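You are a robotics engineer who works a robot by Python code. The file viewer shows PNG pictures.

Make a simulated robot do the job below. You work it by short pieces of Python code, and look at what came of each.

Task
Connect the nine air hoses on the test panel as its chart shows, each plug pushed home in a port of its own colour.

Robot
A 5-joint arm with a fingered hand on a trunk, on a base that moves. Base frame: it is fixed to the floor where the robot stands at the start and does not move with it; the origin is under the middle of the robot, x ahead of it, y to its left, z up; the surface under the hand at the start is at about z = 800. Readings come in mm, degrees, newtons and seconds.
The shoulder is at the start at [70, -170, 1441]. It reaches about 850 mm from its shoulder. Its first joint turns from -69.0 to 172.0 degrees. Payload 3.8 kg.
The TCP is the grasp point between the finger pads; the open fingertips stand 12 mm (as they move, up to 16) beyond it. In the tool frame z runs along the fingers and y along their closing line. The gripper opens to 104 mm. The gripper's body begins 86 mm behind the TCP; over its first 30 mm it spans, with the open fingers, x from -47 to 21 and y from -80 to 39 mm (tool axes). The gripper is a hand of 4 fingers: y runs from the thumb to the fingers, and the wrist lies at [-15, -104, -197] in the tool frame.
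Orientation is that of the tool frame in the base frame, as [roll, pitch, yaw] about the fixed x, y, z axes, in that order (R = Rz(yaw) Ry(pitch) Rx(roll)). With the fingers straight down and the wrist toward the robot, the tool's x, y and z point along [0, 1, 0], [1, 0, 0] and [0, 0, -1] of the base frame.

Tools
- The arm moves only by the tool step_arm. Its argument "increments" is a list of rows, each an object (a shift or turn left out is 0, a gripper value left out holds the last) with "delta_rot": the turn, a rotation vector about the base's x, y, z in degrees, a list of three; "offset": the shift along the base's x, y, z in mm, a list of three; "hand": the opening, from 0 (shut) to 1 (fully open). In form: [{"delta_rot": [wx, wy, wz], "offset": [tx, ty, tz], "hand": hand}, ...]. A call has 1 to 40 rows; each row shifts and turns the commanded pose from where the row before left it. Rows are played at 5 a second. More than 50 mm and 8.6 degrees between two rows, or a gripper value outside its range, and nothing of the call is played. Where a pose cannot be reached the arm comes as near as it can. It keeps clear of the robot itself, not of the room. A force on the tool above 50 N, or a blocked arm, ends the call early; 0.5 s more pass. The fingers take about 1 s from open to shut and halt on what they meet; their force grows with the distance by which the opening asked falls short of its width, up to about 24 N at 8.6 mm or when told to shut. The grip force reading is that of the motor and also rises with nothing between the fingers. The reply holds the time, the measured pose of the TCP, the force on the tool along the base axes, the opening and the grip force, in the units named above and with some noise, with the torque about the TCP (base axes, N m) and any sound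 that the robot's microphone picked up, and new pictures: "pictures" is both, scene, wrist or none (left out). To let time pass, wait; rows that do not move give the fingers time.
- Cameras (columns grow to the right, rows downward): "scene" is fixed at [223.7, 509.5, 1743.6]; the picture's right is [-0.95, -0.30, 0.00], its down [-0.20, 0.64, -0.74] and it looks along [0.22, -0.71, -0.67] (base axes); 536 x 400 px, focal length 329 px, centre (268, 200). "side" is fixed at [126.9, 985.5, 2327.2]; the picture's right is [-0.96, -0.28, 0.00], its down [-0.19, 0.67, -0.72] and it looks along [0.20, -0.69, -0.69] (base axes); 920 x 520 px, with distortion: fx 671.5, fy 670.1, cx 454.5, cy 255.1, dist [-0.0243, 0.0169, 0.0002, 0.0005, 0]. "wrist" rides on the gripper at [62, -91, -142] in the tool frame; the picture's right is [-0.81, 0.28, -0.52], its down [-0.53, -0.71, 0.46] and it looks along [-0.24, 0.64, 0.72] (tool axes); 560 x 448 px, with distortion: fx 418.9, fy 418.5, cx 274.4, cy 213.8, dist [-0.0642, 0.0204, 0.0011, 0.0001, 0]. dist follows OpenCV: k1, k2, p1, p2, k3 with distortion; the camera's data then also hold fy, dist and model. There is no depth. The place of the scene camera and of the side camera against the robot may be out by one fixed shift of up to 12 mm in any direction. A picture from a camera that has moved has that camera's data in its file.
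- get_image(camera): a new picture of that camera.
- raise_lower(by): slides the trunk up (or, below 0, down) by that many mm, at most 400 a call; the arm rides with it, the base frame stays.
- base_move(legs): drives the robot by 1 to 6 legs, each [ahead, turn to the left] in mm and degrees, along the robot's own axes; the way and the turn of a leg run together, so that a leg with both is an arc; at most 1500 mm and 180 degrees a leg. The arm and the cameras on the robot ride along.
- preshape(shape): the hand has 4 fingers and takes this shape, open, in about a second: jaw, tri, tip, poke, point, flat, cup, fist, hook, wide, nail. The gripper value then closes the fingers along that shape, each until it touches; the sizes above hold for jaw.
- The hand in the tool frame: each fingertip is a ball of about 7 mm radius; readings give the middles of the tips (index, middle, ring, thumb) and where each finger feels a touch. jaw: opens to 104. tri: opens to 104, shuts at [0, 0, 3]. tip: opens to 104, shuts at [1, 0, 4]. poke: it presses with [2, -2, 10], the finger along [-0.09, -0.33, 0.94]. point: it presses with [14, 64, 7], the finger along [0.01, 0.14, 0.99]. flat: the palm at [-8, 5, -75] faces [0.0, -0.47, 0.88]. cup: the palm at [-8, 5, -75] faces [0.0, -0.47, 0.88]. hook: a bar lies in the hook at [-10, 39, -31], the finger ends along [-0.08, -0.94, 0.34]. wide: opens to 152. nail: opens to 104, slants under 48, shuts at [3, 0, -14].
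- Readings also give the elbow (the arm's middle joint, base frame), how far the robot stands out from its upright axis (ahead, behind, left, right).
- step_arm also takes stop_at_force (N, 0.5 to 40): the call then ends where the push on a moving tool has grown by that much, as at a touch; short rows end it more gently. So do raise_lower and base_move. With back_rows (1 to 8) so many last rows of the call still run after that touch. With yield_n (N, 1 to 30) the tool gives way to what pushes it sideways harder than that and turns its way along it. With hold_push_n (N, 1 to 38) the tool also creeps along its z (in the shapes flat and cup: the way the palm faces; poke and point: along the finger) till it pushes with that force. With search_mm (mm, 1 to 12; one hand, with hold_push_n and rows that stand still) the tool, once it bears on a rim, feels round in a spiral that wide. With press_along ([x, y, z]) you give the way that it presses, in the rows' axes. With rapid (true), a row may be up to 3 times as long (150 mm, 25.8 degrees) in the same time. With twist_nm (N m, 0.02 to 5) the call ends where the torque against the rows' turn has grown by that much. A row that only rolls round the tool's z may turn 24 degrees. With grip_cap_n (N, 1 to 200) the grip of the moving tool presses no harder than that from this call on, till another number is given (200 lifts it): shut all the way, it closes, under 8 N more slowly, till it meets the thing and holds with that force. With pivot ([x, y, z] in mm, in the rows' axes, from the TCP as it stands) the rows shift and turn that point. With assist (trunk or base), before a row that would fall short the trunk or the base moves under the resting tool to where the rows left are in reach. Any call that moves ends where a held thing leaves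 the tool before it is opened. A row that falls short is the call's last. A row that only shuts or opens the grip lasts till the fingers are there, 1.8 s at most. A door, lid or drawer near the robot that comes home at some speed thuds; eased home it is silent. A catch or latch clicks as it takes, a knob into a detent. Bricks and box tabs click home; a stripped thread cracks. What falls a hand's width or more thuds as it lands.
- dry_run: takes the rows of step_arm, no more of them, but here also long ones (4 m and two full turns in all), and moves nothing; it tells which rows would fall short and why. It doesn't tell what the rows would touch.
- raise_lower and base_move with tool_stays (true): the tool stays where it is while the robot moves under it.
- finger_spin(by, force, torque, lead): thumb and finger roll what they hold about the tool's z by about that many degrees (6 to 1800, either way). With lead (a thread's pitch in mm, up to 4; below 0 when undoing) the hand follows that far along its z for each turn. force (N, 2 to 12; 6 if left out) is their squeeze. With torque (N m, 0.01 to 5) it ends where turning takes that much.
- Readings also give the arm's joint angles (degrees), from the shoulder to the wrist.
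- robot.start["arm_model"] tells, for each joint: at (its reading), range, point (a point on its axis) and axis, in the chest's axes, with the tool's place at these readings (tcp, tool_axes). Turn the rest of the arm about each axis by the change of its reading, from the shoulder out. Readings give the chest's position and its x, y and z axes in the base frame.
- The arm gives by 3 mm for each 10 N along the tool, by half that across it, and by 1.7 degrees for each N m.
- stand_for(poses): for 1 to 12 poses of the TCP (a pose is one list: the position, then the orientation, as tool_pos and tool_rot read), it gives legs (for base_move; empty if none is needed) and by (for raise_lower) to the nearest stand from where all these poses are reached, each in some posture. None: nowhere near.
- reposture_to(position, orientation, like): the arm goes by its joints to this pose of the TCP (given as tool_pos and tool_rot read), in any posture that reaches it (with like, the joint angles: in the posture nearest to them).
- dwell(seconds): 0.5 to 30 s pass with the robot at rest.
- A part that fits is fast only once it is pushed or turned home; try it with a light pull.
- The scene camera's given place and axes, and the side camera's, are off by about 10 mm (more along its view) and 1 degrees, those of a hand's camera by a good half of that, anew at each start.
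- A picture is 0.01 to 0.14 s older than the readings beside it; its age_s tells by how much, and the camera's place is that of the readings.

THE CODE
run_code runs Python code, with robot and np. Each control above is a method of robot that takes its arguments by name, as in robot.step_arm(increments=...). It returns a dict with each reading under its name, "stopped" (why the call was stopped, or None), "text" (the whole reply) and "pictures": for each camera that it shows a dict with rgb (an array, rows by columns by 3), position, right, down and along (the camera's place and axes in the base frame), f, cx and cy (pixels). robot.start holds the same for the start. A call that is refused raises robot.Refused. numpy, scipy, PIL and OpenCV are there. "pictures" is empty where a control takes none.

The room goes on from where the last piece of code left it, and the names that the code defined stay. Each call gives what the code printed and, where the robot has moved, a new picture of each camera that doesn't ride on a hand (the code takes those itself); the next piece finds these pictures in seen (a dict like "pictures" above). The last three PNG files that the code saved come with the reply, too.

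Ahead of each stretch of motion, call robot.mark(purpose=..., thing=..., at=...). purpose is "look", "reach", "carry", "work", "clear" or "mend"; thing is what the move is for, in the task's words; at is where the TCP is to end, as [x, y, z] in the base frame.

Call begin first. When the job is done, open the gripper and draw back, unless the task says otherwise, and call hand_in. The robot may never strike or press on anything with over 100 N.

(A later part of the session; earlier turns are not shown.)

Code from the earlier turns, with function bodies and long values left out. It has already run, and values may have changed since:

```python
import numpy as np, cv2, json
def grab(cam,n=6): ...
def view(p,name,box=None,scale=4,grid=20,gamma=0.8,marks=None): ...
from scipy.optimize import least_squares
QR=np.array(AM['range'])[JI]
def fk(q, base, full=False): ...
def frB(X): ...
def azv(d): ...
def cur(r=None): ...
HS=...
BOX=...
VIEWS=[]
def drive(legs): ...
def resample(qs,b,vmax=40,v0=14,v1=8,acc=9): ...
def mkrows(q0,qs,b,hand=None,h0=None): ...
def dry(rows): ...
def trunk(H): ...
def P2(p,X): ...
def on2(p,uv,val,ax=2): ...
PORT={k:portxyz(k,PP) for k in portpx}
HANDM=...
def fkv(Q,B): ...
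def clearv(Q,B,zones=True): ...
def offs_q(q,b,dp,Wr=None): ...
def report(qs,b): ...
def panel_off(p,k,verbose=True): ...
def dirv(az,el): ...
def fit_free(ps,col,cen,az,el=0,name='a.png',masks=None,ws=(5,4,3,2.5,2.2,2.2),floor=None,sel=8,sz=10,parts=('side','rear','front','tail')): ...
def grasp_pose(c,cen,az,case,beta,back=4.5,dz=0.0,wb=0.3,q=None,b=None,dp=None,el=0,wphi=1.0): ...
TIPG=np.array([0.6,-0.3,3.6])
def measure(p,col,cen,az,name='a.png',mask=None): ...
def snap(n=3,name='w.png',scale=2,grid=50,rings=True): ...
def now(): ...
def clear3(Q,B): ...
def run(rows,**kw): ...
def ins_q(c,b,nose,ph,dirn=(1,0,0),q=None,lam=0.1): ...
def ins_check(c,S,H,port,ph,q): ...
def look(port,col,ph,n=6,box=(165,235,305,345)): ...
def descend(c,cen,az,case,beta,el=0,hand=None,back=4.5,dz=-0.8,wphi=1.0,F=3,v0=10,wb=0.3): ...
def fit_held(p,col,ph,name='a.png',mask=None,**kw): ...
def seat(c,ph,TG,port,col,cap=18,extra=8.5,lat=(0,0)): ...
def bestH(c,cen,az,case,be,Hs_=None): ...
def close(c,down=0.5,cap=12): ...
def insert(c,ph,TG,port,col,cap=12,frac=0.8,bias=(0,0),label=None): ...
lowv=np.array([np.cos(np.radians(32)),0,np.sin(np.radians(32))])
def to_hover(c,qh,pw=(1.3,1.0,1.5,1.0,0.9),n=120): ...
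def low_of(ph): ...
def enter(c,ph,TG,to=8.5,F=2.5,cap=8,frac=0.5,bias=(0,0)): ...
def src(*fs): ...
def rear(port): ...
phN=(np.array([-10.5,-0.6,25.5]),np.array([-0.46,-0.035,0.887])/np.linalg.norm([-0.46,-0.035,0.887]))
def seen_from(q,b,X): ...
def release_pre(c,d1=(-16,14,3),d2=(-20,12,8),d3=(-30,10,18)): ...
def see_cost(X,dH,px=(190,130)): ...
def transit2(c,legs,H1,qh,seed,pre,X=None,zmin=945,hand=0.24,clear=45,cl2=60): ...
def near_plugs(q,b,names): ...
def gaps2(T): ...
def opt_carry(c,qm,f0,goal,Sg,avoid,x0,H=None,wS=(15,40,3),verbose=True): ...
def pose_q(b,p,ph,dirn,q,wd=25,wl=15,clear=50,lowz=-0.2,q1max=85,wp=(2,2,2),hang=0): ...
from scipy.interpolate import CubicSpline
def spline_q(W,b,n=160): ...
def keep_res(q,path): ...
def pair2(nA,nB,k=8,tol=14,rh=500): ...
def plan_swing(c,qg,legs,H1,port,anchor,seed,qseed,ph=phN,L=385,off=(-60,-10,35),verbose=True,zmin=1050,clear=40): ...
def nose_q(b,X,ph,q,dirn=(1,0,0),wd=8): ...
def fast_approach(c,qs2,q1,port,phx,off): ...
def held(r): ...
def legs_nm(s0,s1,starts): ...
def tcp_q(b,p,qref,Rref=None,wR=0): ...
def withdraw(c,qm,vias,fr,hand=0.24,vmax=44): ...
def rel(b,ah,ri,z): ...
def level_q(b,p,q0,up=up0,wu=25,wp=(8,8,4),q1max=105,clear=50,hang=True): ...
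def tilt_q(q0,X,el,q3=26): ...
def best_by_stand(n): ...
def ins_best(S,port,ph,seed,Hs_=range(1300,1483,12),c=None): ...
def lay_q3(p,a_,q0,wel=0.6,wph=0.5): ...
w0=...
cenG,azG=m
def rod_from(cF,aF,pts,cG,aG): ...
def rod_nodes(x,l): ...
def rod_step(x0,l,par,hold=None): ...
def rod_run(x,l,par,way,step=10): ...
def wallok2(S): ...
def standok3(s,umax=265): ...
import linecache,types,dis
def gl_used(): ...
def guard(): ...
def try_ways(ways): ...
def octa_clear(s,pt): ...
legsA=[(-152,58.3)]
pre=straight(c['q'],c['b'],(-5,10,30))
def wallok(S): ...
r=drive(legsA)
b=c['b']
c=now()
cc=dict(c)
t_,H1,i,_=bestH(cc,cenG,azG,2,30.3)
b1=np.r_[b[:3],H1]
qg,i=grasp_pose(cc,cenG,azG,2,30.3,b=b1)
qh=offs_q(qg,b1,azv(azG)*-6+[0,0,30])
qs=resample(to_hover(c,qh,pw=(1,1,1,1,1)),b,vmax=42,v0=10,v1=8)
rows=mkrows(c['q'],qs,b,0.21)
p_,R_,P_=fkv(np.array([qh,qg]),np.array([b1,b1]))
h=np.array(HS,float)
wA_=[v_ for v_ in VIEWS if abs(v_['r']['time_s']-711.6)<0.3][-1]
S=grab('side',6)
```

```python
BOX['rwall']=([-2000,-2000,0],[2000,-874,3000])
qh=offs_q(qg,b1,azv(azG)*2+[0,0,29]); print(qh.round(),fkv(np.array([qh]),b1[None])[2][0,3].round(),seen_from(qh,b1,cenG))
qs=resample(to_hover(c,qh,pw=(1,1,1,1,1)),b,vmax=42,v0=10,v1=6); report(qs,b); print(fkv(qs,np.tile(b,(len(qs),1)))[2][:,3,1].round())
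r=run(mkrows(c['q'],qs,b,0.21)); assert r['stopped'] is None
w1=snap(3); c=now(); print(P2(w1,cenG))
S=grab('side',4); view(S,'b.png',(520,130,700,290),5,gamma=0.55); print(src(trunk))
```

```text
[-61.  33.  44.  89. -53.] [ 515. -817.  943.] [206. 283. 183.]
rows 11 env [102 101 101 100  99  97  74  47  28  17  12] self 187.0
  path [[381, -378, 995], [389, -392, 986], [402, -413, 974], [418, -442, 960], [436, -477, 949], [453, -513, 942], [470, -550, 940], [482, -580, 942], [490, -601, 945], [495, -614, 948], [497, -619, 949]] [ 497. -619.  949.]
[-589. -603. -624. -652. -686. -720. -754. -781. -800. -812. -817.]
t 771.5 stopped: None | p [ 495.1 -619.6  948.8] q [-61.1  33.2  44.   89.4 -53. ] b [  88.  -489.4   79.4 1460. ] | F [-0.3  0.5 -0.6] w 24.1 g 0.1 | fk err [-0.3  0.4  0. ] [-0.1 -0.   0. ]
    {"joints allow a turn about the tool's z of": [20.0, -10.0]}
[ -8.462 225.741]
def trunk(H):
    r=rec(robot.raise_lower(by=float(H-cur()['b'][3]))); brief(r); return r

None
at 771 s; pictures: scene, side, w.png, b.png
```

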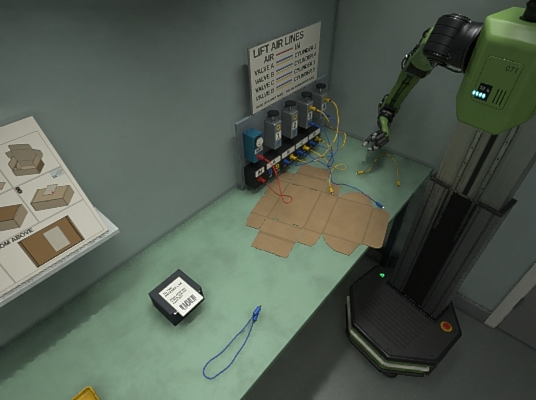

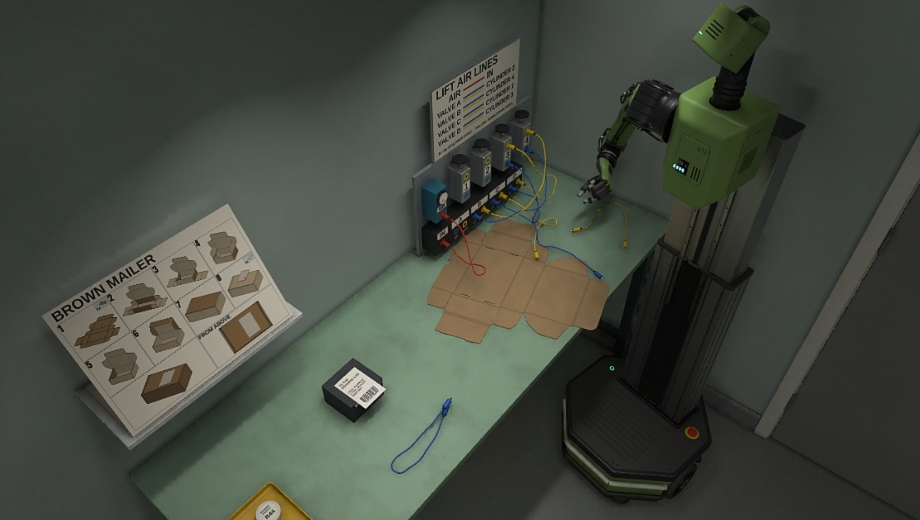

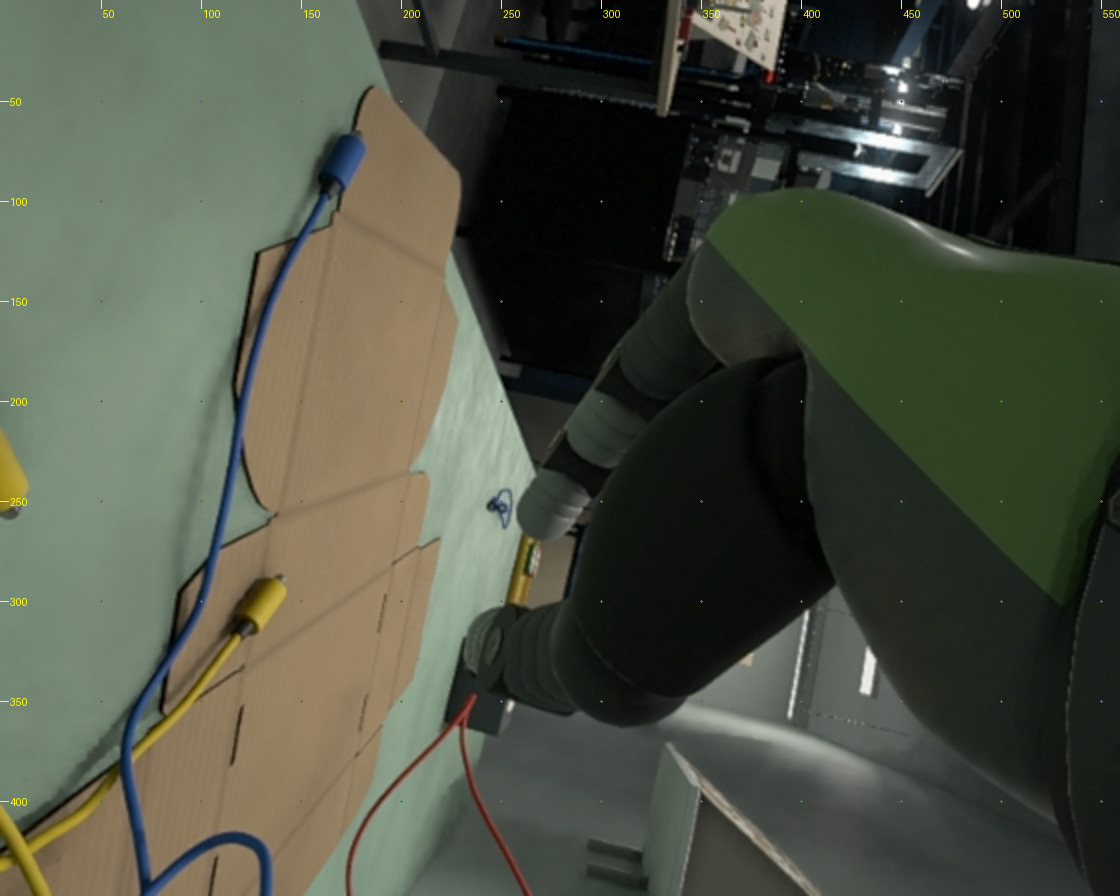

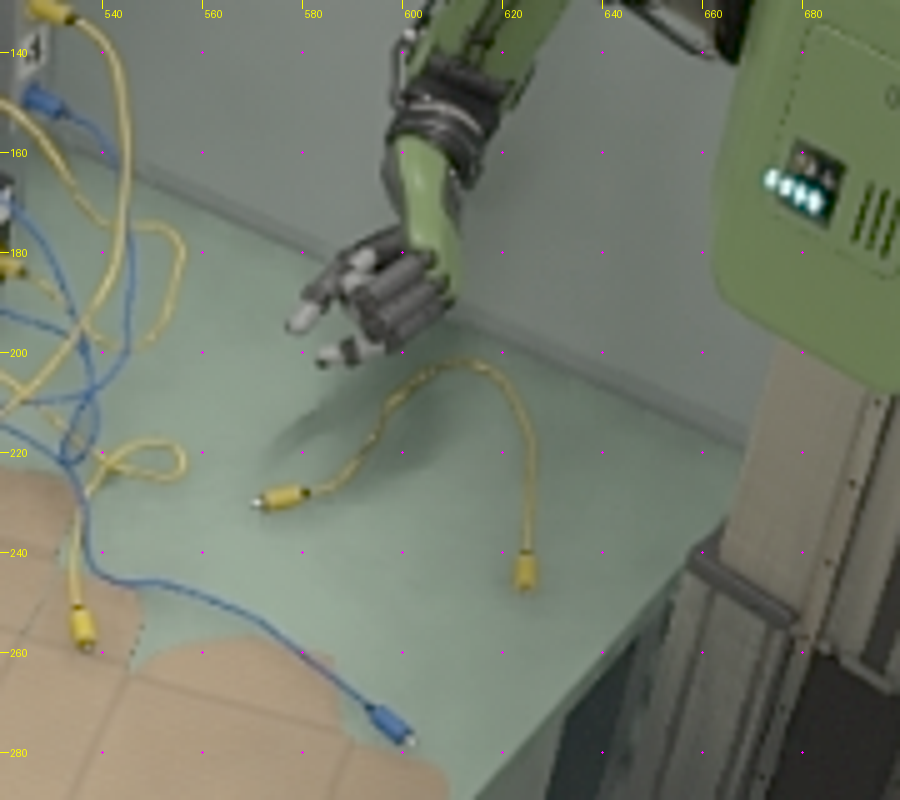

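```python
r=trunk(1350); w=snap(5); c=now()
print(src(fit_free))
m=measure(w,'y',cenG,azG,mask=HANDM,name='b.png'); print(m)
ff=fit_free([w0,w],'y',cenG,azG,masks=[HANDM,HANDM],ws=(4,3,2.5,2.2,2.2),floor=800.,sel=2); print(ff)
```

```text
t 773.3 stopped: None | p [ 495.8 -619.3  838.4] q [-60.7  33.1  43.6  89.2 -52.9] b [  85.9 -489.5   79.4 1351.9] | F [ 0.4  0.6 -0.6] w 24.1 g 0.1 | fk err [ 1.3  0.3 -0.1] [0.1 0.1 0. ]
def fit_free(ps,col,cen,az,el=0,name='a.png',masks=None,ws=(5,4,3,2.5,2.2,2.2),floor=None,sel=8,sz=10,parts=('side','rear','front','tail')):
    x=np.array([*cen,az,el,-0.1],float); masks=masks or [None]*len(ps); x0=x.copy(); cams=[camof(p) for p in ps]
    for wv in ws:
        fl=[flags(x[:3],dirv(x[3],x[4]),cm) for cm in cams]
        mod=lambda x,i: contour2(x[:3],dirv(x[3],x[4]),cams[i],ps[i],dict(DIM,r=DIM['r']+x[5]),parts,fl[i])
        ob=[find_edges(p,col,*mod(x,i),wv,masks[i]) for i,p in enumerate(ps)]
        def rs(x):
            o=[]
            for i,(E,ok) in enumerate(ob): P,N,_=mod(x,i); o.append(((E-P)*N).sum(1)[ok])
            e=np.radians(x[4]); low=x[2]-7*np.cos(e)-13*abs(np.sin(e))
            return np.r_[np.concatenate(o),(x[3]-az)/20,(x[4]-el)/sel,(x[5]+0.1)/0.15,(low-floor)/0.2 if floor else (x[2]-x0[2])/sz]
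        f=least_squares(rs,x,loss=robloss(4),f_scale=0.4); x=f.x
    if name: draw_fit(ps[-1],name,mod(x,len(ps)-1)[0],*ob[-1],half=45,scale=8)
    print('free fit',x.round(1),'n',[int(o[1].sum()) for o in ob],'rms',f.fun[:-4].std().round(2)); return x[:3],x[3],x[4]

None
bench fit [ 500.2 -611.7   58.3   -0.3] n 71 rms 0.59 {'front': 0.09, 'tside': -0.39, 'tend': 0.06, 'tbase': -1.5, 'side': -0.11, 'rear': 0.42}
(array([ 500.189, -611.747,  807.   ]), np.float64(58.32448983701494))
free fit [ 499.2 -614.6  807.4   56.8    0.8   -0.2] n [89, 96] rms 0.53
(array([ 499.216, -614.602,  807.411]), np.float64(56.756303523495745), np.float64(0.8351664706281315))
at 773 s; pictures: scene, side, w.png, b.png, a.png
```

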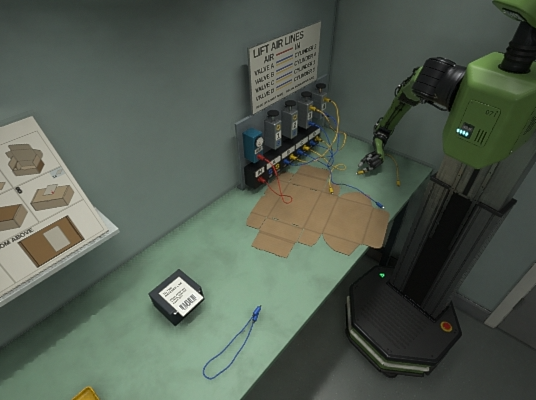

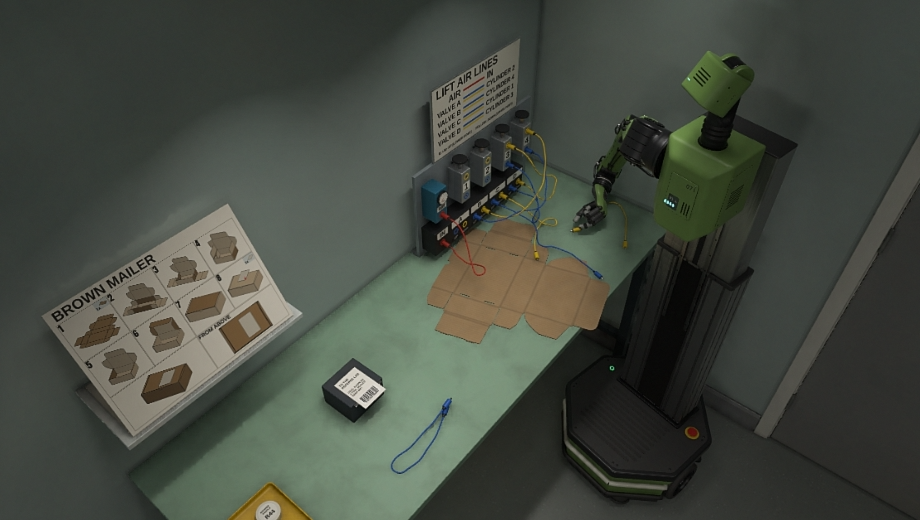

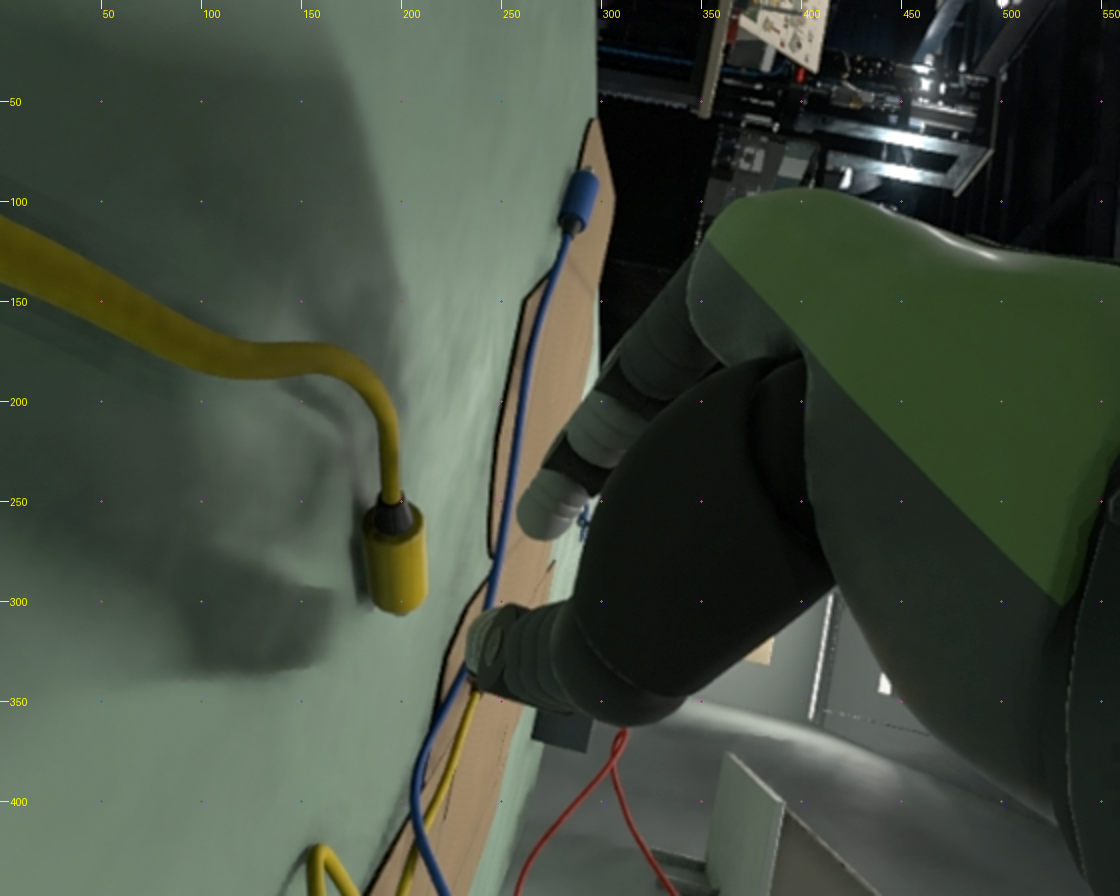

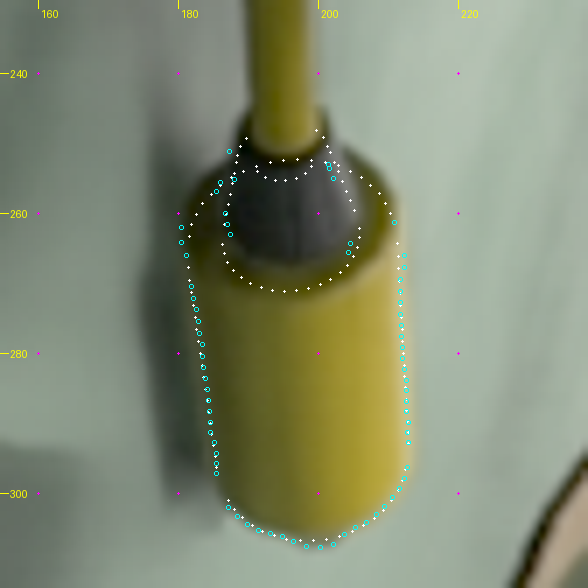

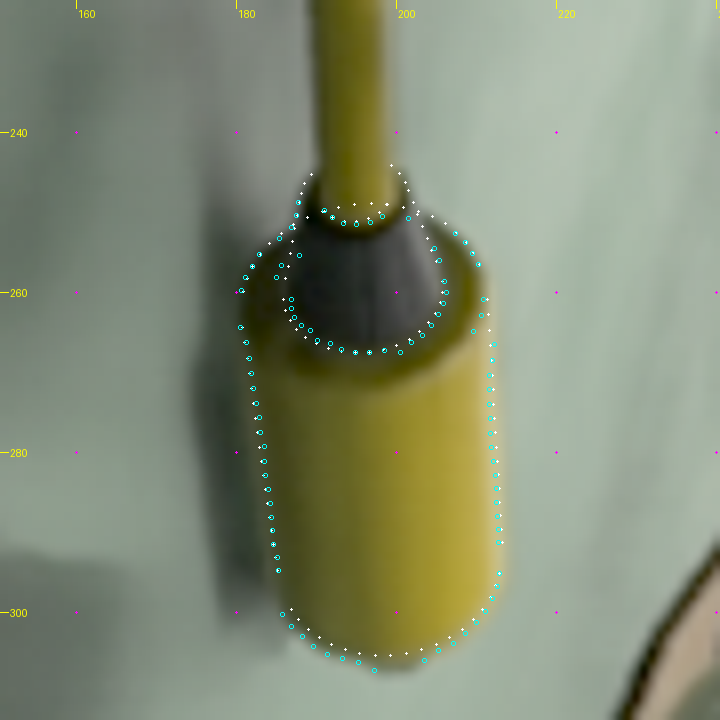

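```python
cen,az=ff[0].copy(),ff[1]; cen[2]=807.2
print(bestH(c,cen,az,2,30.3)); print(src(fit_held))
c,w=descend(c,cen,az,2,30.3,hand=0.205,back=4.5,dz=-1.6,F=3.5)
view(w,'b.png',(150,200,370,400),4); print(c['pt']+c['Rt']@TIPG)
```

```text
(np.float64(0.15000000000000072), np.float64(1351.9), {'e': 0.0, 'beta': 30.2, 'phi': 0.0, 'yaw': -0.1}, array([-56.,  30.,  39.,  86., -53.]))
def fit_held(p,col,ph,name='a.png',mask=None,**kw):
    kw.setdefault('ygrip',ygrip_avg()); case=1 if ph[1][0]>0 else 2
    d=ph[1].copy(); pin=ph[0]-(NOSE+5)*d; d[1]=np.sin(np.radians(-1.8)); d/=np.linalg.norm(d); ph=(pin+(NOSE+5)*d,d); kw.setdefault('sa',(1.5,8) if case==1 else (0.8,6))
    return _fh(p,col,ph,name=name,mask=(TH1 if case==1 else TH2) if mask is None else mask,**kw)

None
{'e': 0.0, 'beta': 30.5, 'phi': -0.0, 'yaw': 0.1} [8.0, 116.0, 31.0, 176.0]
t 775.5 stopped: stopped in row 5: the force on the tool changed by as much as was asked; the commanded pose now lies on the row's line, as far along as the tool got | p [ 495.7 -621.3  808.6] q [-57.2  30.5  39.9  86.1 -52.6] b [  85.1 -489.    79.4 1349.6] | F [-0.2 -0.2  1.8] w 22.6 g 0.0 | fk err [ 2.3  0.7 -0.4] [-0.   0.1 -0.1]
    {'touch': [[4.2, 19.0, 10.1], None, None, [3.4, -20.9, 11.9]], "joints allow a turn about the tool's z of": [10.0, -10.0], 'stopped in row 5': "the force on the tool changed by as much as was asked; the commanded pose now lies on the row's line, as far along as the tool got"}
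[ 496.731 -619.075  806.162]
at 776 s; pictures: scene, side, b.png
```

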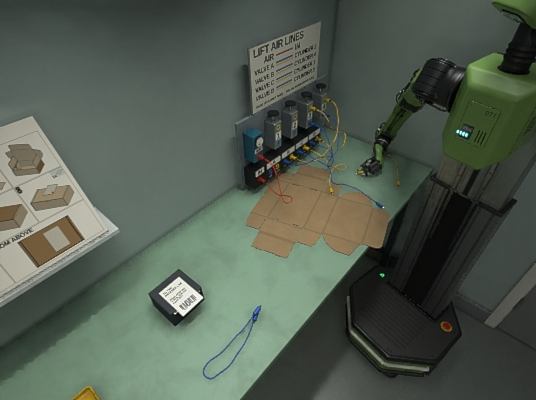

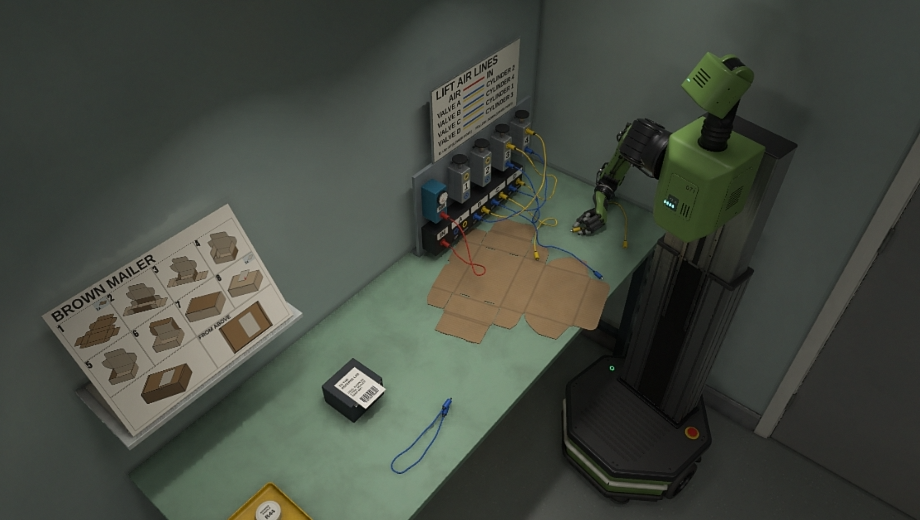

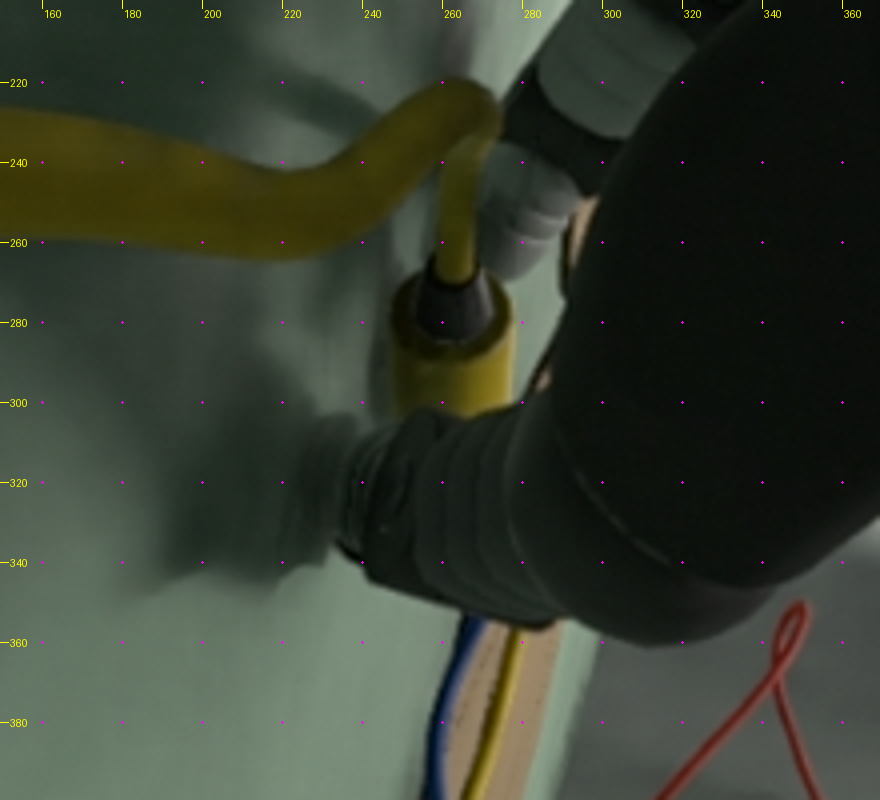

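```python
c,w=close(c,down=0.6,cap=12)
ph=fit_held(w,'y',phN,ygrip=-0.5); print(ph,low_of(ph))
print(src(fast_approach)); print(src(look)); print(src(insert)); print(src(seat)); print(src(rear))
```

```text
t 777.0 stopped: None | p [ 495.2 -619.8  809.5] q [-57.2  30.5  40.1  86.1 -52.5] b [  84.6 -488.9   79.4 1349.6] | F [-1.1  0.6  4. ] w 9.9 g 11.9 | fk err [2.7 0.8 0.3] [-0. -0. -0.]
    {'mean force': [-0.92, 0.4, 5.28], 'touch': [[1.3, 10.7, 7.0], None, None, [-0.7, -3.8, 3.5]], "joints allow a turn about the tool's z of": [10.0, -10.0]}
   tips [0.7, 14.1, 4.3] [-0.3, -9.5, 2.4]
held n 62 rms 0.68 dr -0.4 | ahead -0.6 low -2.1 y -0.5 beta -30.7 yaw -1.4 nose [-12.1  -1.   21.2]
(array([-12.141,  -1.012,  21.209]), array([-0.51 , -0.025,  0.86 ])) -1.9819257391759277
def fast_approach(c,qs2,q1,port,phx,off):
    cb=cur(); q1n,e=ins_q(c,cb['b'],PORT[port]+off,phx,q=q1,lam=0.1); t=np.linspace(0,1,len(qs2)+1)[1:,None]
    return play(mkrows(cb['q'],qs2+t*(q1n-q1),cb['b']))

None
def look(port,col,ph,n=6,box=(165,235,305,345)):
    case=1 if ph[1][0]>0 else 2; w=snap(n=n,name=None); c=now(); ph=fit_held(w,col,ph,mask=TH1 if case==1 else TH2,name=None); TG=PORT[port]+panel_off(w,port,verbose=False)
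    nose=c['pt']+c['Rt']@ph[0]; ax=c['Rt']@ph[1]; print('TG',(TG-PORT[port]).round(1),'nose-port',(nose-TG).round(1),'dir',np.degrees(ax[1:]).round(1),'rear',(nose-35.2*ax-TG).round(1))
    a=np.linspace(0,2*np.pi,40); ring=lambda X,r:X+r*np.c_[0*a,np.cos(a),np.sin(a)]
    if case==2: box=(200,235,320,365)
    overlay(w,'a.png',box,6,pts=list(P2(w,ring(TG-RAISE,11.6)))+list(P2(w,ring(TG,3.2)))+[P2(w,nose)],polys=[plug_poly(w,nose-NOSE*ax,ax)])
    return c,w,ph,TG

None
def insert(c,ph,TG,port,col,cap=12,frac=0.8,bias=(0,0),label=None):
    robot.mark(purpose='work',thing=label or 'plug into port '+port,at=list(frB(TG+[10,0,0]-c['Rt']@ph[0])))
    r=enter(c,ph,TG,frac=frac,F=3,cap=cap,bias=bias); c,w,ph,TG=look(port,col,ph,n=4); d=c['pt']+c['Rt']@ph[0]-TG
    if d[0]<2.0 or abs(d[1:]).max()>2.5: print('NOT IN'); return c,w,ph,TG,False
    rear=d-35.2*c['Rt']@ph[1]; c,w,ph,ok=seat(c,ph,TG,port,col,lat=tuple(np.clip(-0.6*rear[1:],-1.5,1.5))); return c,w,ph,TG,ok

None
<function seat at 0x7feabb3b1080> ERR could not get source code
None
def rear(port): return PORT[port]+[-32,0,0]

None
at 777 s; pictures: scene, side, a.png
```

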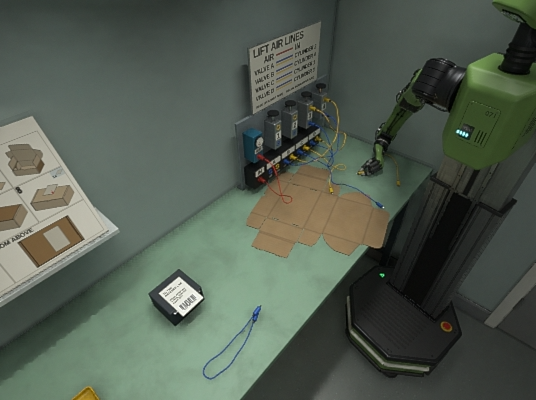

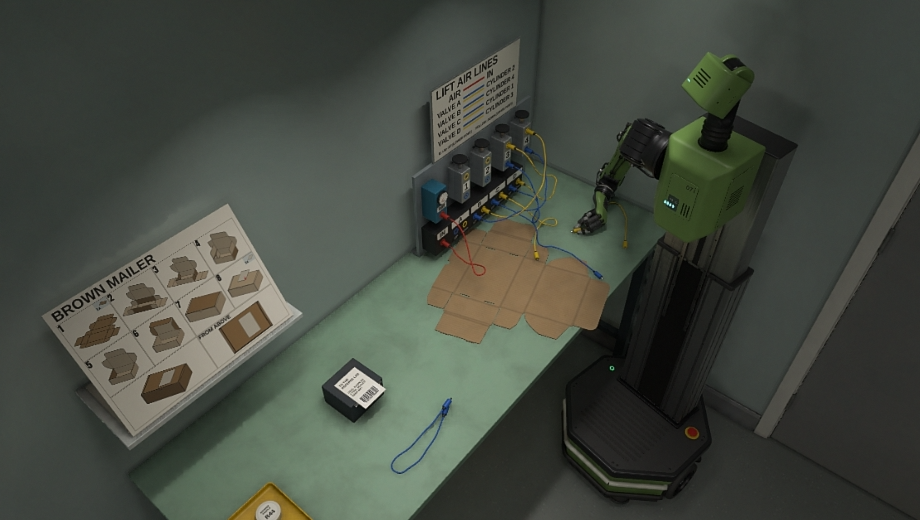

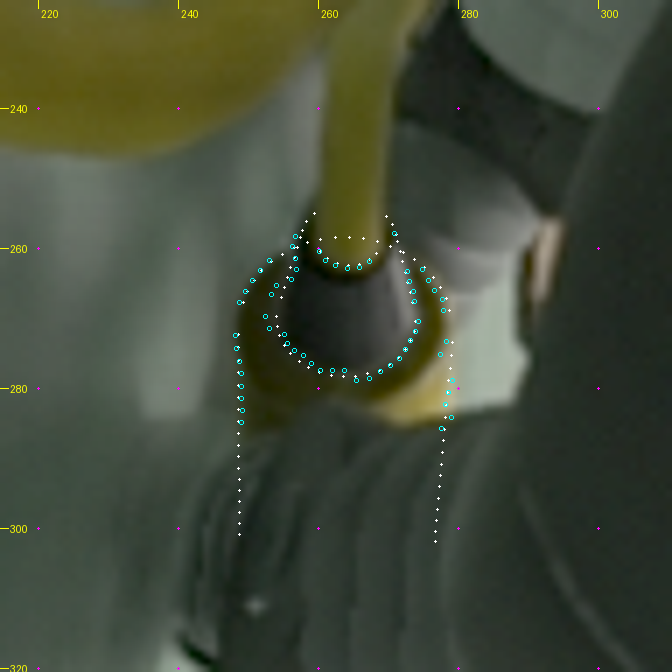

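```python
ph=fit_held(w,'y',phN,ygrip=2.3,name=None); print(ph,low_of(ph))
hits=[]
for i_ in range(300,470):
    t_=''.join(linecache.getlines('code%d'%i_))
    if 'fast_approach(' in t_ and 'def fast_approach' not in t_ or ("=insert(" in t_): hits.append((i_,t_))
for i_,t_ in hits[-5:]: print('#',i_); print(t_[:1500])
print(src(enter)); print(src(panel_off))
```

```text
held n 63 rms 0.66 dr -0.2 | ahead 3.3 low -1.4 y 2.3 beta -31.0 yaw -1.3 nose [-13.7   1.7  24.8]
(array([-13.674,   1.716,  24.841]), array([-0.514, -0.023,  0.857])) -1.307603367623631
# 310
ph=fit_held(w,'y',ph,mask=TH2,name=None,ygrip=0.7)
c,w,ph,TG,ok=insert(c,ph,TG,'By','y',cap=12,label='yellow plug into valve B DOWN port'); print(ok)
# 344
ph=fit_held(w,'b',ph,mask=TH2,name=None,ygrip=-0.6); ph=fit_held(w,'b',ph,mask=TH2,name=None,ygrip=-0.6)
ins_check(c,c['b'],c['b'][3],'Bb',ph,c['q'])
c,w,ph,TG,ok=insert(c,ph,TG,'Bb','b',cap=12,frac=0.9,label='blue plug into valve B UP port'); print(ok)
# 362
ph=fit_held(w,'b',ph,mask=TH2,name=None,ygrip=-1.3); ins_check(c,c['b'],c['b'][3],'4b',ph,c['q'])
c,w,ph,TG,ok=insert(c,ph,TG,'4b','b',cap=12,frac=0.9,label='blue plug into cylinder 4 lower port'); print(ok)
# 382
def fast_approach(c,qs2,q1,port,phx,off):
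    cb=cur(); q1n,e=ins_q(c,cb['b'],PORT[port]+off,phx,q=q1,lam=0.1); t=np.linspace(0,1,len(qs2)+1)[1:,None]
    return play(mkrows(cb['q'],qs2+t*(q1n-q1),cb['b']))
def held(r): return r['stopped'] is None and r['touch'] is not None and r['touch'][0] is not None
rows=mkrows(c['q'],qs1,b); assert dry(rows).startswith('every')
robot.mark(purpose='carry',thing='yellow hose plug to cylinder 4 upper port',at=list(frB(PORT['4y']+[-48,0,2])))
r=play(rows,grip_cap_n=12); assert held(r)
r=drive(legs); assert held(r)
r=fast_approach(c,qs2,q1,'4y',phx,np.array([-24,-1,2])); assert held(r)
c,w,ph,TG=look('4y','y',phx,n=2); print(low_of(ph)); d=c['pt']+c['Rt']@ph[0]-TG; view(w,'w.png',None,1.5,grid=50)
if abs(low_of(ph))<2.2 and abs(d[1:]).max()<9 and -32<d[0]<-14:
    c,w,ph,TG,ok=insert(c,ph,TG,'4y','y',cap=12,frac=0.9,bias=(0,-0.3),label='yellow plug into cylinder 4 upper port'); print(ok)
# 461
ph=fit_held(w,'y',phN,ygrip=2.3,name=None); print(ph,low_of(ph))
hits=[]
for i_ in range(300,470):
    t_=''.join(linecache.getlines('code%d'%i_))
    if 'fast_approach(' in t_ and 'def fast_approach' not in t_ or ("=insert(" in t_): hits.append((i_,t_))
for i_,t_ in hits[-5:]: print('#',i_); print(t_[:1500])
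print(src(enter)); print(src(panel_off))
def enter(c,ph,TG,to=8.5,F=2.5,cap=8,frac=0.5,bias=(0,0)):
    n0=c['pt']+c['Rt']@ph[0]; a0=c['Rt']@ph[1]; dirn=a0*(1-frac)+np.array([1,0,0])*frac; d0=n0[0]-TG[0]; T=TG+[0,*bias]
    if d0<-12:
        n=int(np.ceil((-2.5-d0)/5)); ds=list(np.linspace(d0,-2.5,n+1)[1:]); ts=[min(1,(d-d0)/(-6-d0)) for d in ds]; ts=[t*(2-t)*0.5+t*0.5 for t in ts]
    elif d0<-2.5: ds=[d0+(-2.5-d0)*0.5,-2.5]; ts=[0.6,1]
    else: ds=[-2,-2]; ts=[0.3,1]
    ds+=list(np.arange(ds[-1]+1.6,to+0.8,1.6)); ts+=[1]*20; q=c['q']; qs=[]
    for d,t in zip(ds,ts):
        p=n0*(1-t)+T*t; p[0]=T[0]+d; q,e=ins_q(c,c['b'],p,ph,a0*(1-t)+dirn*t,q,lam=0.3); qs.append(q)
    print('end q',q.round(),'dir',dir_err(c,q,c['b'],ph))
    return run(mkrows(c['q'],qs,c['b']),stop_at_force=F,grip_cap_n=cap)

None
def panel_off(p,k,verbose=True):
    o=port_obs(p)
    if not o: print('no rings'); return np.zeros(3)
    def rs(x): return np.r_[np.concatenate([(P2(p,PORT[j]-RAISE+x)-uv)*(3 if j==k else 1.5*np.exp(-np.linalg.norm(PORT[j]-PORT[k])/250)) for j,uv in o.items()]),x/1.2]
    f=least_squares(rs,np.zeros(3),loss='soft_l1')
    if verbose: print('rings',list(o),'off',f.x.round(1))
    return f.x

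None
at 777 s; pictures: none, as the robot has not moved
```

```python
b=c['b']; phx=(ph[0]-[0,2.6,0],ph[1]); ins_check(c,b,b[3],'Ay',phx,[-35,58,97,-56,-16])
qI,_=ins_q(c,b,PORT['Ay'],phx,q=[-35,58,97,-56,-16]); q1,_=ins_q(c,b,PORT['Ay']+[-24,0,2],phx,q=qI); 
qa=offs_q(c['q'],b,azv(az)*14+[0,0,22])
qb_=pose_q(b,np.array([505,-540,895.]),phx,dirv(50,0),c['q']+(q1-c['q'])*0.2,lowz=-1,clear=30,wp=(6,6,4),wd=12)
qc=pose_q(b,np.array([550,-440,925.]),phx,dirv(35,-5),c['q']+(q1-c['q'])*0.5,lowz=-1,clear=30,wp=(8,8,4),wd=12)
qd=pose_q(b,np.array([645,-360,905.]),phx,dirv(12,-5),c['q']+(q1-c['q'])*0.85,lowz=-1,clear=30,wp=(6,6,4),wd=12)
Wq=[c['q'],qa,qb_,qc,qd,q1]; print(np.round(Wq)); qs=resample(spline_q(Wq,b),b,vmax=40,v0=7,v1=5); report(qs,b); print(clear3(qs,b)[1].round())
p_,R_,_=fkv(qs,b[None].repeat(len(qs),0)); a_=R_@phx[1]; print(np.c_[p_,np.degrees(np.arctan2(a_[:,1],a_[:,0])),np.degrees(np.arcsin(a_[:,2])),(R_@lowv)[:,2]*10].round()[::2]); rows=mkrows(c['q'],qs,b); print(len(rows),dry(rows))
```

```text
1349.6 [-35.  57. 102. -60. -13.] [-37.  60.  97. -52.  -8.] [-37.  62.  93. -47.  -5.] e 0.01 0.0 phi 41.5 36.0 dir [-0.  -0.1] [0.  0.1] [0. 0.] clear [27.0, 28.0, 89.0, 300.0]
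[-52.  39.  40. 110. -24.] [ 505. -541.  893.] hang [ 463. -626.  890.] nose [0.44 0.9  0.03] low [-0.48  0.28 -0.83] [30.] [212.]
[-62.  79.  75.  71.  -2.] [ 560. -352.  923.] hang [ 559. -438.  965.] nose [ 0.    0.9  -0.44] low [-0.39 -0.39 -0.84] [19.] [334.]
[-55.  73. 119. -62.  -2.] [ 643. -355.  906.] hang [ 551. -376.  912.] nose [ 0.97  0.21 -0.07] low [ 0.12 -0.71 -0.69] [29.] [246.]
[[-57.  30.  40.  86. -52.]
 [-60.  34.  44.  88. -51.]
 [-52.  39.  40. 110. -24.]
 [-62.  79.  75.  71.  -2.]
 [-55.  73. 119. -62.  -2.]
 [-37.  58. 101. -58. -11.]]
rows 35 env [ -6   6  17  26  22  21  25  14 -33 -52 -30 -48 -23   7  27  42  59  64  57  52  47  44  43  43  46  50  56  64  47  33  24  20  23  28  29] self 182.0
  path [[496, -619, 814], [494, -565, 870], [567, -444, 942], [550, -326, 907], [544, -282, 870], [580, -313, 871], [660, -357, 905]] [ 714. -340.  874.]
[112. 103.  98.  93.  87.  77.  56.  14. -33. -52. -29. -36. -23.   7.  30.  52.  62.  64.  67.  72.  67.  64.  62.  63.  66.  69.  73.  72.  65.
  58.  50.  41.  36.  35.  33.]
[[ 496. -619.  814.   57.    0.  -10.]
 [ 499. -603.  837.   60.    2.  -10.]
 [ 494. -579.  857.   59.    2.   -9.]
 [ 499. -550.  884.   62.    2.   -9.]
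 [ 536. -503.  922.   73.   -2.   -8.]
 [ 567. -444.  942.   83.  -10.   -8.]
 [ 569. -384.  939.   89.  -19.   -8.]
 [ 556. -344.  917.   89.  -28.   -8.]
 [ 545. -310.  897.   84.  -31.   -8.]
 [ 541. -290.  881.   75.  -33.   -9.]
 [ 544. -282.  870.   65.  -32.   -8.]
 [ 554. -285.  866.   53.  -29.   -8.]
 [ 570. -300.  868.   42.  -24.   -8.]
 [ 591. -329.  877.   30.  -18.   -7.]
 [ 620. -345.  896.   20.  -10.   -7.]
 [ 660. -357.  905.    8.   -2.   -7.]
 [ 703. -346.  884.    2.    0.   -7.]
 [ 714. -340.  874.    0.   -0.   -8.]]
35 every row is in reach
at 777 s; pictures: scene, side
```

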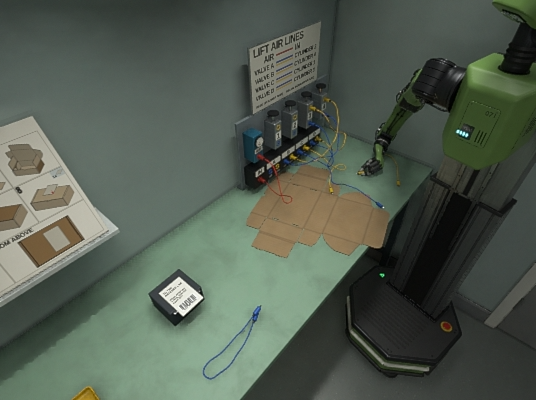

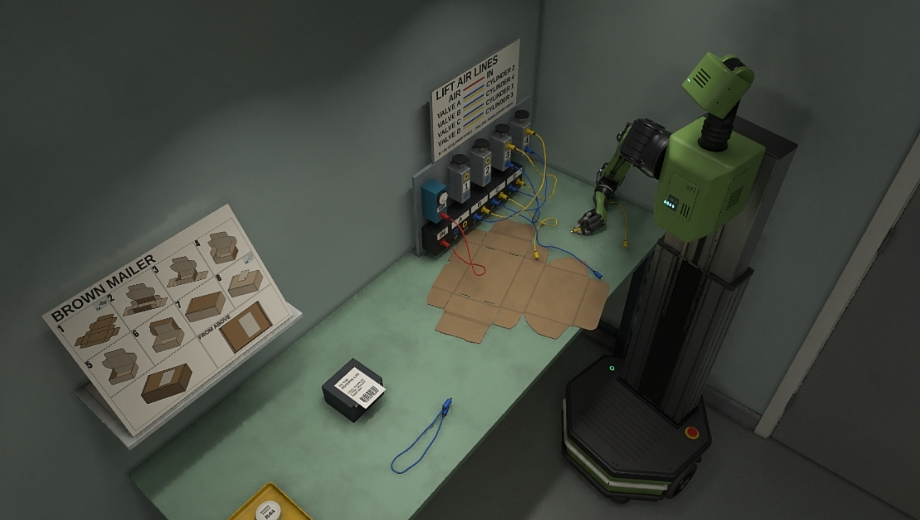

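```python
def opt_path(b,Qa,Qb,nv=4,clear=38,zmin=870,anchor=None,L=430,ph=None,seed=None,wj=1/45.,wp=1/200.,ramp=(0.15,0.12),q1max=82,n=40):
    """spline from the list Qa to the list Qb through nv free vias"""
    Qa=np.atleast_2d(Qa); Qb=np.atleast_2d(Qb); x0=np.linspace(Qa[-1],Qb[0],nv+2)[1:-1] if seed is None else np.array(seed,float)
    dA=np.abs(np.diff(Qa,axis=0)).max(1) if len(Qa)>1 else []; dB=np.abs(np.diff(Qb,axis=0)).max(1) if len(Qb)>1 else []; dm=np.abs(Qb[0]-Qa[-1]).max()/(nv+1)
    s=np.r_[0,np.cumsum(np.sqrt(np.r_[dA,[dm]*(nv+1),dB]))]; ss=np.linspace(0,s[-1],n); M=CubicSpline(s,np.eye(len(s)),bc_type='natural')(ss); a0,a1=s[len(Qa)-1],s[-len(Qb)]
    wt=np.clip(np.minimum((ss-a0)/(ramp[0]*(a1-a0)),(a1-ss)/(ramp[1]*(a1-a0))),0,1); e0_=clearv(Qa[-1],b)[0][0]; e1_=clearv(Qb[0],b)[0][0]; req=np.where(ss<s[-1]/2,min(e0_,clear),min(e1_,clear))*(1-wt)+clear*wt; act=(ss>=a0)&(ss<=a1)
    za,zb=fk(Qa[-1],b)[0][2],fk(Qb[0],b)[0][2]; zr=np.where(ss<s[-1]/2,min(za,zmin),min(zb,zmin))*(1-wt)+zmin*wt
    def path(x): return M@np.r_[Qa,x.reshape(nv,5),Qb]
    def res(x):
        Q=path(x); env,slf,p,R=clearv(Q,b); o=[np.diff(Q,axis=0).ravel()*wj*n**.5/3,np.diff(p,axis=0).ravel()*wp*n**.5/2,np.maximum(req-env,0)*act/4,np.maximum(40-slf,0)/4,np.maximum(zr-p[:,2],0)*act/6,np.maximum(QR[:,0]+4-Q,0).ravel(),np.maximum(Q-QR[:,1]+5,0).ravel(),np.maximum(Q[:,1]-q1max,0)/2,np.maximum(25-Q[:,2],0)/3,np.diff(Q,2,axis=0).ravel()*0.15]
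        if anchor is not None: o.append(np.maximum(np.linalg.norm(p-30*(R@ph[1])-anchor,axis=1)-L,0)*act/15)
        return np.concatenate(o)
    f=least_squares(res,x0.ravel(),diff_step=None,x_scale=5,max_nfev=60); print('cost',f.cost.round(2),f.x.reshape(nv,5).round().astype(int).tolist())
    return CubicSpline(s,np.r_[Qa,f.x.reshape(nv,5),Qb],bc_type='natural')(np.linspace(0,s[-1],200))
def show_path(qs,b,ph,k=2):
    p_,R_,_=fkv(qs,b[None].repeat(len(qs),0)); a_=R_@ph[1]; cl=clear3(qs,b); print(np.c_[qs,p_,np.degrees(np.arctan2(a_[:,1],a_[:,0])),np.degrees(np.arcsin(a_[:,2])),(R_@lowv)[:,2]*10,cl[0],cl[1],cl[2]].round().astype(int)[::k])
q2,_=ins_q(c,b,PORT['Ay']+[-55,-4,12],phx,q=q1,lam=0.3)
P_=opt_path(b,[c['q'],qa],[q2,q1],nv=4,ph=phx,anchor=np.array([345,-670,807.]),L=450)
qs=resample(P_,b,vmax=40,v0=7,v1=5); print(len(qs)); show_path(qs,b,phx)
```

```text
cost 865.13 [[-63, 53, 37, 45, -109], [-54, 80, 109, 22, 4], [-61, 86, 107, -36, 20], [-52, 74, 108, -36, -10]]
56
[[ -57   31   41   87  -52  492 -617  813   56    0  -10   13  115   33]
 [ -60   34   44   88  -51  500 -609  831   60    1  -10   23  101   38]
 [ -61   36   42   84  -60  528 -629  829   64    2  -10   14   78   31]
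 [ -62   38   40   79  -70  559 -652  827   69    1   -9    5   50   24]
 [ -62   40   37   74  -79  590 -673  827   75   -1   -8   -1   24   20]
 [ -63   42   35   68  -89  622 -692  829   81   -6   -7   -4   17   18]
 [ -63   44   33   62  -97  657 -707  834   86  -11   -6   -2   28   22]
 [ -63   47   32   55 -106  698 -710  841   91  -18   -4   11   32   34]
 [ -63   53   36   46 -109  749 -671  845   95  -23   -3   12   23   14]
 [ -62   58   44   41 -101  764 -593  840   94  -19   -3  -20  -39  -42]
 [ -60   61   53   38  -89  753 -514  837   91  -12   -5  -34  -33  -28]
 [ -59   65   62   36  -76  726 -440  838   88   -7   -6  -18  -38  -43]
 [ -58   68   72   35  -62  685 -374  845   84   -4   -8   12  -29  -18]
 [ -57   71   81   33  -47  637 -320  858   81   -4   -9   48   12   27]
 [ -56   73   89   31  -33  583 -279  875   78   -8  -10   72   21   64]
 [ -55   76   98   29  -18  527 -250  895   77  -14  -10  100   46   96]
 [ -55   79  106   24   -2  474 -234  915   76  -22   -9  125   83  127]
 [ -55   82  113   16   13  440 -230  926   71  -33   -8  137  113  149]
 [ -56   84  117    4   24  453 -236  913   57  -40   -8  129  108  161]
 [ -57   86  116   -9   28  501 -250  893   40  -39   -8  105   80  161]
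 [ -59   86  114  -20   28  562 -271  879   26  -32   -8   84   44  158]
 [ -60   86  110  -29   25  626 -299  875   17  -22   -8   73   39  147]
 [ -61   85  106  -38   18  685 -331  881   14  -12   -8   70   43  134]
 [ -58   81  105  -37    2  695 -333  881   22   -9   -7   67   42  122]
 [ -49   70  109  -41  -12  664 -299  884   26   -7   -8   70   37  117]
 [ -43   63  110  -55  -13  672 -319  887   12   -3   -8   71   44  116]
 [ -38   58  108  -65  -11  682 -344  884    0   -1   -7   67   40  112]
 [ -37   58  102  -59  -11  711 -342  875    0    0   -8   58   34  105]]
at 777 s; pictures: none, as the robot has not moved
```

```python
for seed in([[-60,34,70,80,-35],[-62,45,100,40,-15],[-60,60,120,-10,5],[-52,68,120,-50,0]],[[-60,30,75,60,-45],[-60,32,110,10,-40],[-55,40,128,-40,-30],[-45,52,122,-70,-20]]):
    P_=opt_path(b,[c['q'],qa],[q2,q1],nv=4,ph=phx,anchor=np.array([345,-670,807.]),L=450,seed=seed)
    qs=resample(P_,b,vmax=40,v0=7,v1=5); print(len(qs)); show_path(qs,b,phx)
```

```text
cost 3.26 [[-62, 42, 65, 86, -35], [-61, 47, 89, 57, -29], [-58, 66, 108, 13, -25], [-50, 64, 116, -36, -18]]
29
[[ -58   31   41   87  -52  495 -619  815   57    1  -10   16  112   32]
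 [ -61   36   47   88  -49  501 -595  842   62    1  -10   34   89   48]
 [ -62   40   58   88  -40  490 -533  868   66    1  -10   38   49   70]
 [ -62   43   72   80  -32  458 -462  878   69   -1   -9   38   40   67]
 [ -62   45   86   62  -30  438 -399  873   69   -4   -9   47   40   70]
 [ -61   53   96   44  -28  445 -346  870   72   -8  -10   70   48   77]
 [ -59   61  103   27  -27  463 -303  870   72  -11  -10   77   61   94]
 [ -57   67  109    9  -25  487 -275  870   68  -14  -10   73   74  108]
 [ -55   68  114   -8  -22  518 -266  870   57  -15   -9   69   81  118]
 [ -52   66  116  -25  -20  553 -273  870   44  -14   -9   65   63  123]
 [ -49   64  116  -39  -17  589 -289  873   31  -11   -8   64   46  124]
 [ -45   61  115  -51  -15  625 -310  878   18   -8   -8   65   41  122]
 [ -41   59  112  -62  -12  661 -334  884    6   -3   -7   68   50  115]
 [ -37   58  104  -62  -11  701 -344  879   -1    0   -8   62   35  107]
 [ -37   58  101  -58  -11  714 -340  874    0    0   -8   57   33  104]]
cost 4.49 [[-62, 43, 76, 75, -38], [-60, 41, 109, 24, -44], [-54, 49, 127, -30, -33], [-44, 55, 120, -61, -20]]
30
[[ -58   31   41   87  -52  495 -619  815   57    1  -10   15  113   32]
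 [ -61   36   48   88  -49  501 -592  840   62    2  -10   33   89   50]
 [ -62   41   60   84  -43  490 -524  861   67    2  -10   34   48   70]
 [ -62   43   75   75  -39  460 -453  875   70    2   -9   36   37   66]
 [ -62   43   89   59  -40  427 -390  877   69    3  -10   42   60   86]
 [ -61   42  100   42  -43  408 -348  873   67    1  -10   54   97  113]
 [ -60   41  109   24  -44  401 -319  870   64   -2  -10   73  130  114]
 [ -59   42  117    7  -43  404 -301  870   61   -6  -10   72  157  121]
 [ -57   45  123  -11  -39  418 -293  870   55  -12  -10   72  170  132]
 [ -54   48  127  -28  -34  448 -295  871   46  -15   -9   70  151  137]
 [ -51   51  127  -43  -28  498 -305  871   35  -16   -8   65  119  125]
 [ -47   54  123  -55  -23  555 -320  873   22  -12   -8   62   79  117]
 [ -43   56  118  -64  -18  614 -335  880   10   -6   -7   64   57  113]
 [ -39   58  109  -66  -11  676 -345  885    0   -1   -7   68   42  113]
 [ -37   58  102  -59  -11  710 -341  876    0    0   -8   58   35  105]]
at 777 s; pictures: none, as the robot has not moved
```

```python
P_=opt_path(b,[c['q'],qa],[q2,q1],nv=4,ph=phx,anchor=np.array([345,-670,807.]),L=450,zmin=912,ramp=(0.3,0.3),seed=[[-62,42,65,86,-35],[-61,47,92,57,-29],[-58,64,112,13,-25],[-50,64,120,-36,-18]])
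qs=resample(P_,b,vmax=40,v0=7,v1=5); print(len(qs)); show_path(qs,b,phx); rows=mkrows(c['q'],qs,b); print(dry(rows),min(x.min() for x in clear3(qs[3:],b)[:3]))
```

```text
cost 3.83 [[-62, 42, 75, 79, -49], [-61, 56, 102, 46, -45], [-55, 68, 121, -3, -35], [-49, 64, 125, -46, -22]]
32
[[ -58   31   41   87  -52  495 -620  815   57    0  -10   15  113   32]
 [ -61   35   48   88  -51  499 -592  840   62    2  -10   31   93   49]
 [ -62   38   60   85  -50  482 -526  863   67    8  -10   27   63   85]
 [ -62   42   73   80  -49  459 -456  887   71   12   -9   30   46   73]
 [ -62   47   87   68  -48  435 -385  908   76   13   -9   49   36   67]
 [ -61   54   99   51  -45  422 -325  914   81    9  -10   76   60   87]
 [ -59   60  107   34  -43  421 -282  912   83    4  -10  104   81  108]
 [ -57   65  114   16  -39  430 -250  912   81   -1  -10  111   98  120]
 [ -55   68  120   -1  -36  448 -233  913   75   -6  -10  110  111  131]
 [ -53   68  125  -18  -31  475 -232  913   64   -9   -9  108   98  139]
 [ -51   67  126  -33  -27  508 -246  909   51  -10   -9  102   89  139]
 [ -49   64  126  -44  -22  546 -267  904   38  -10   -8   95   65  131]
 [ -46   62  122  -54  -18  589 -291  898   25   -8   -8   86   51  124]
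 [ -43   60  117  -61  -15  634 -318  893   12   -5   -8   77   47  118]
 [ -39   58  109  -65  -11  680 -343  885    0   -1   -7   67   41  112]
 [ -37   58  102  -59  -11  711 -342  875    0    0   -8   58   34  105]]
every row is in reach 26.80074525988823
at 777 s; pictures: scene, side
```

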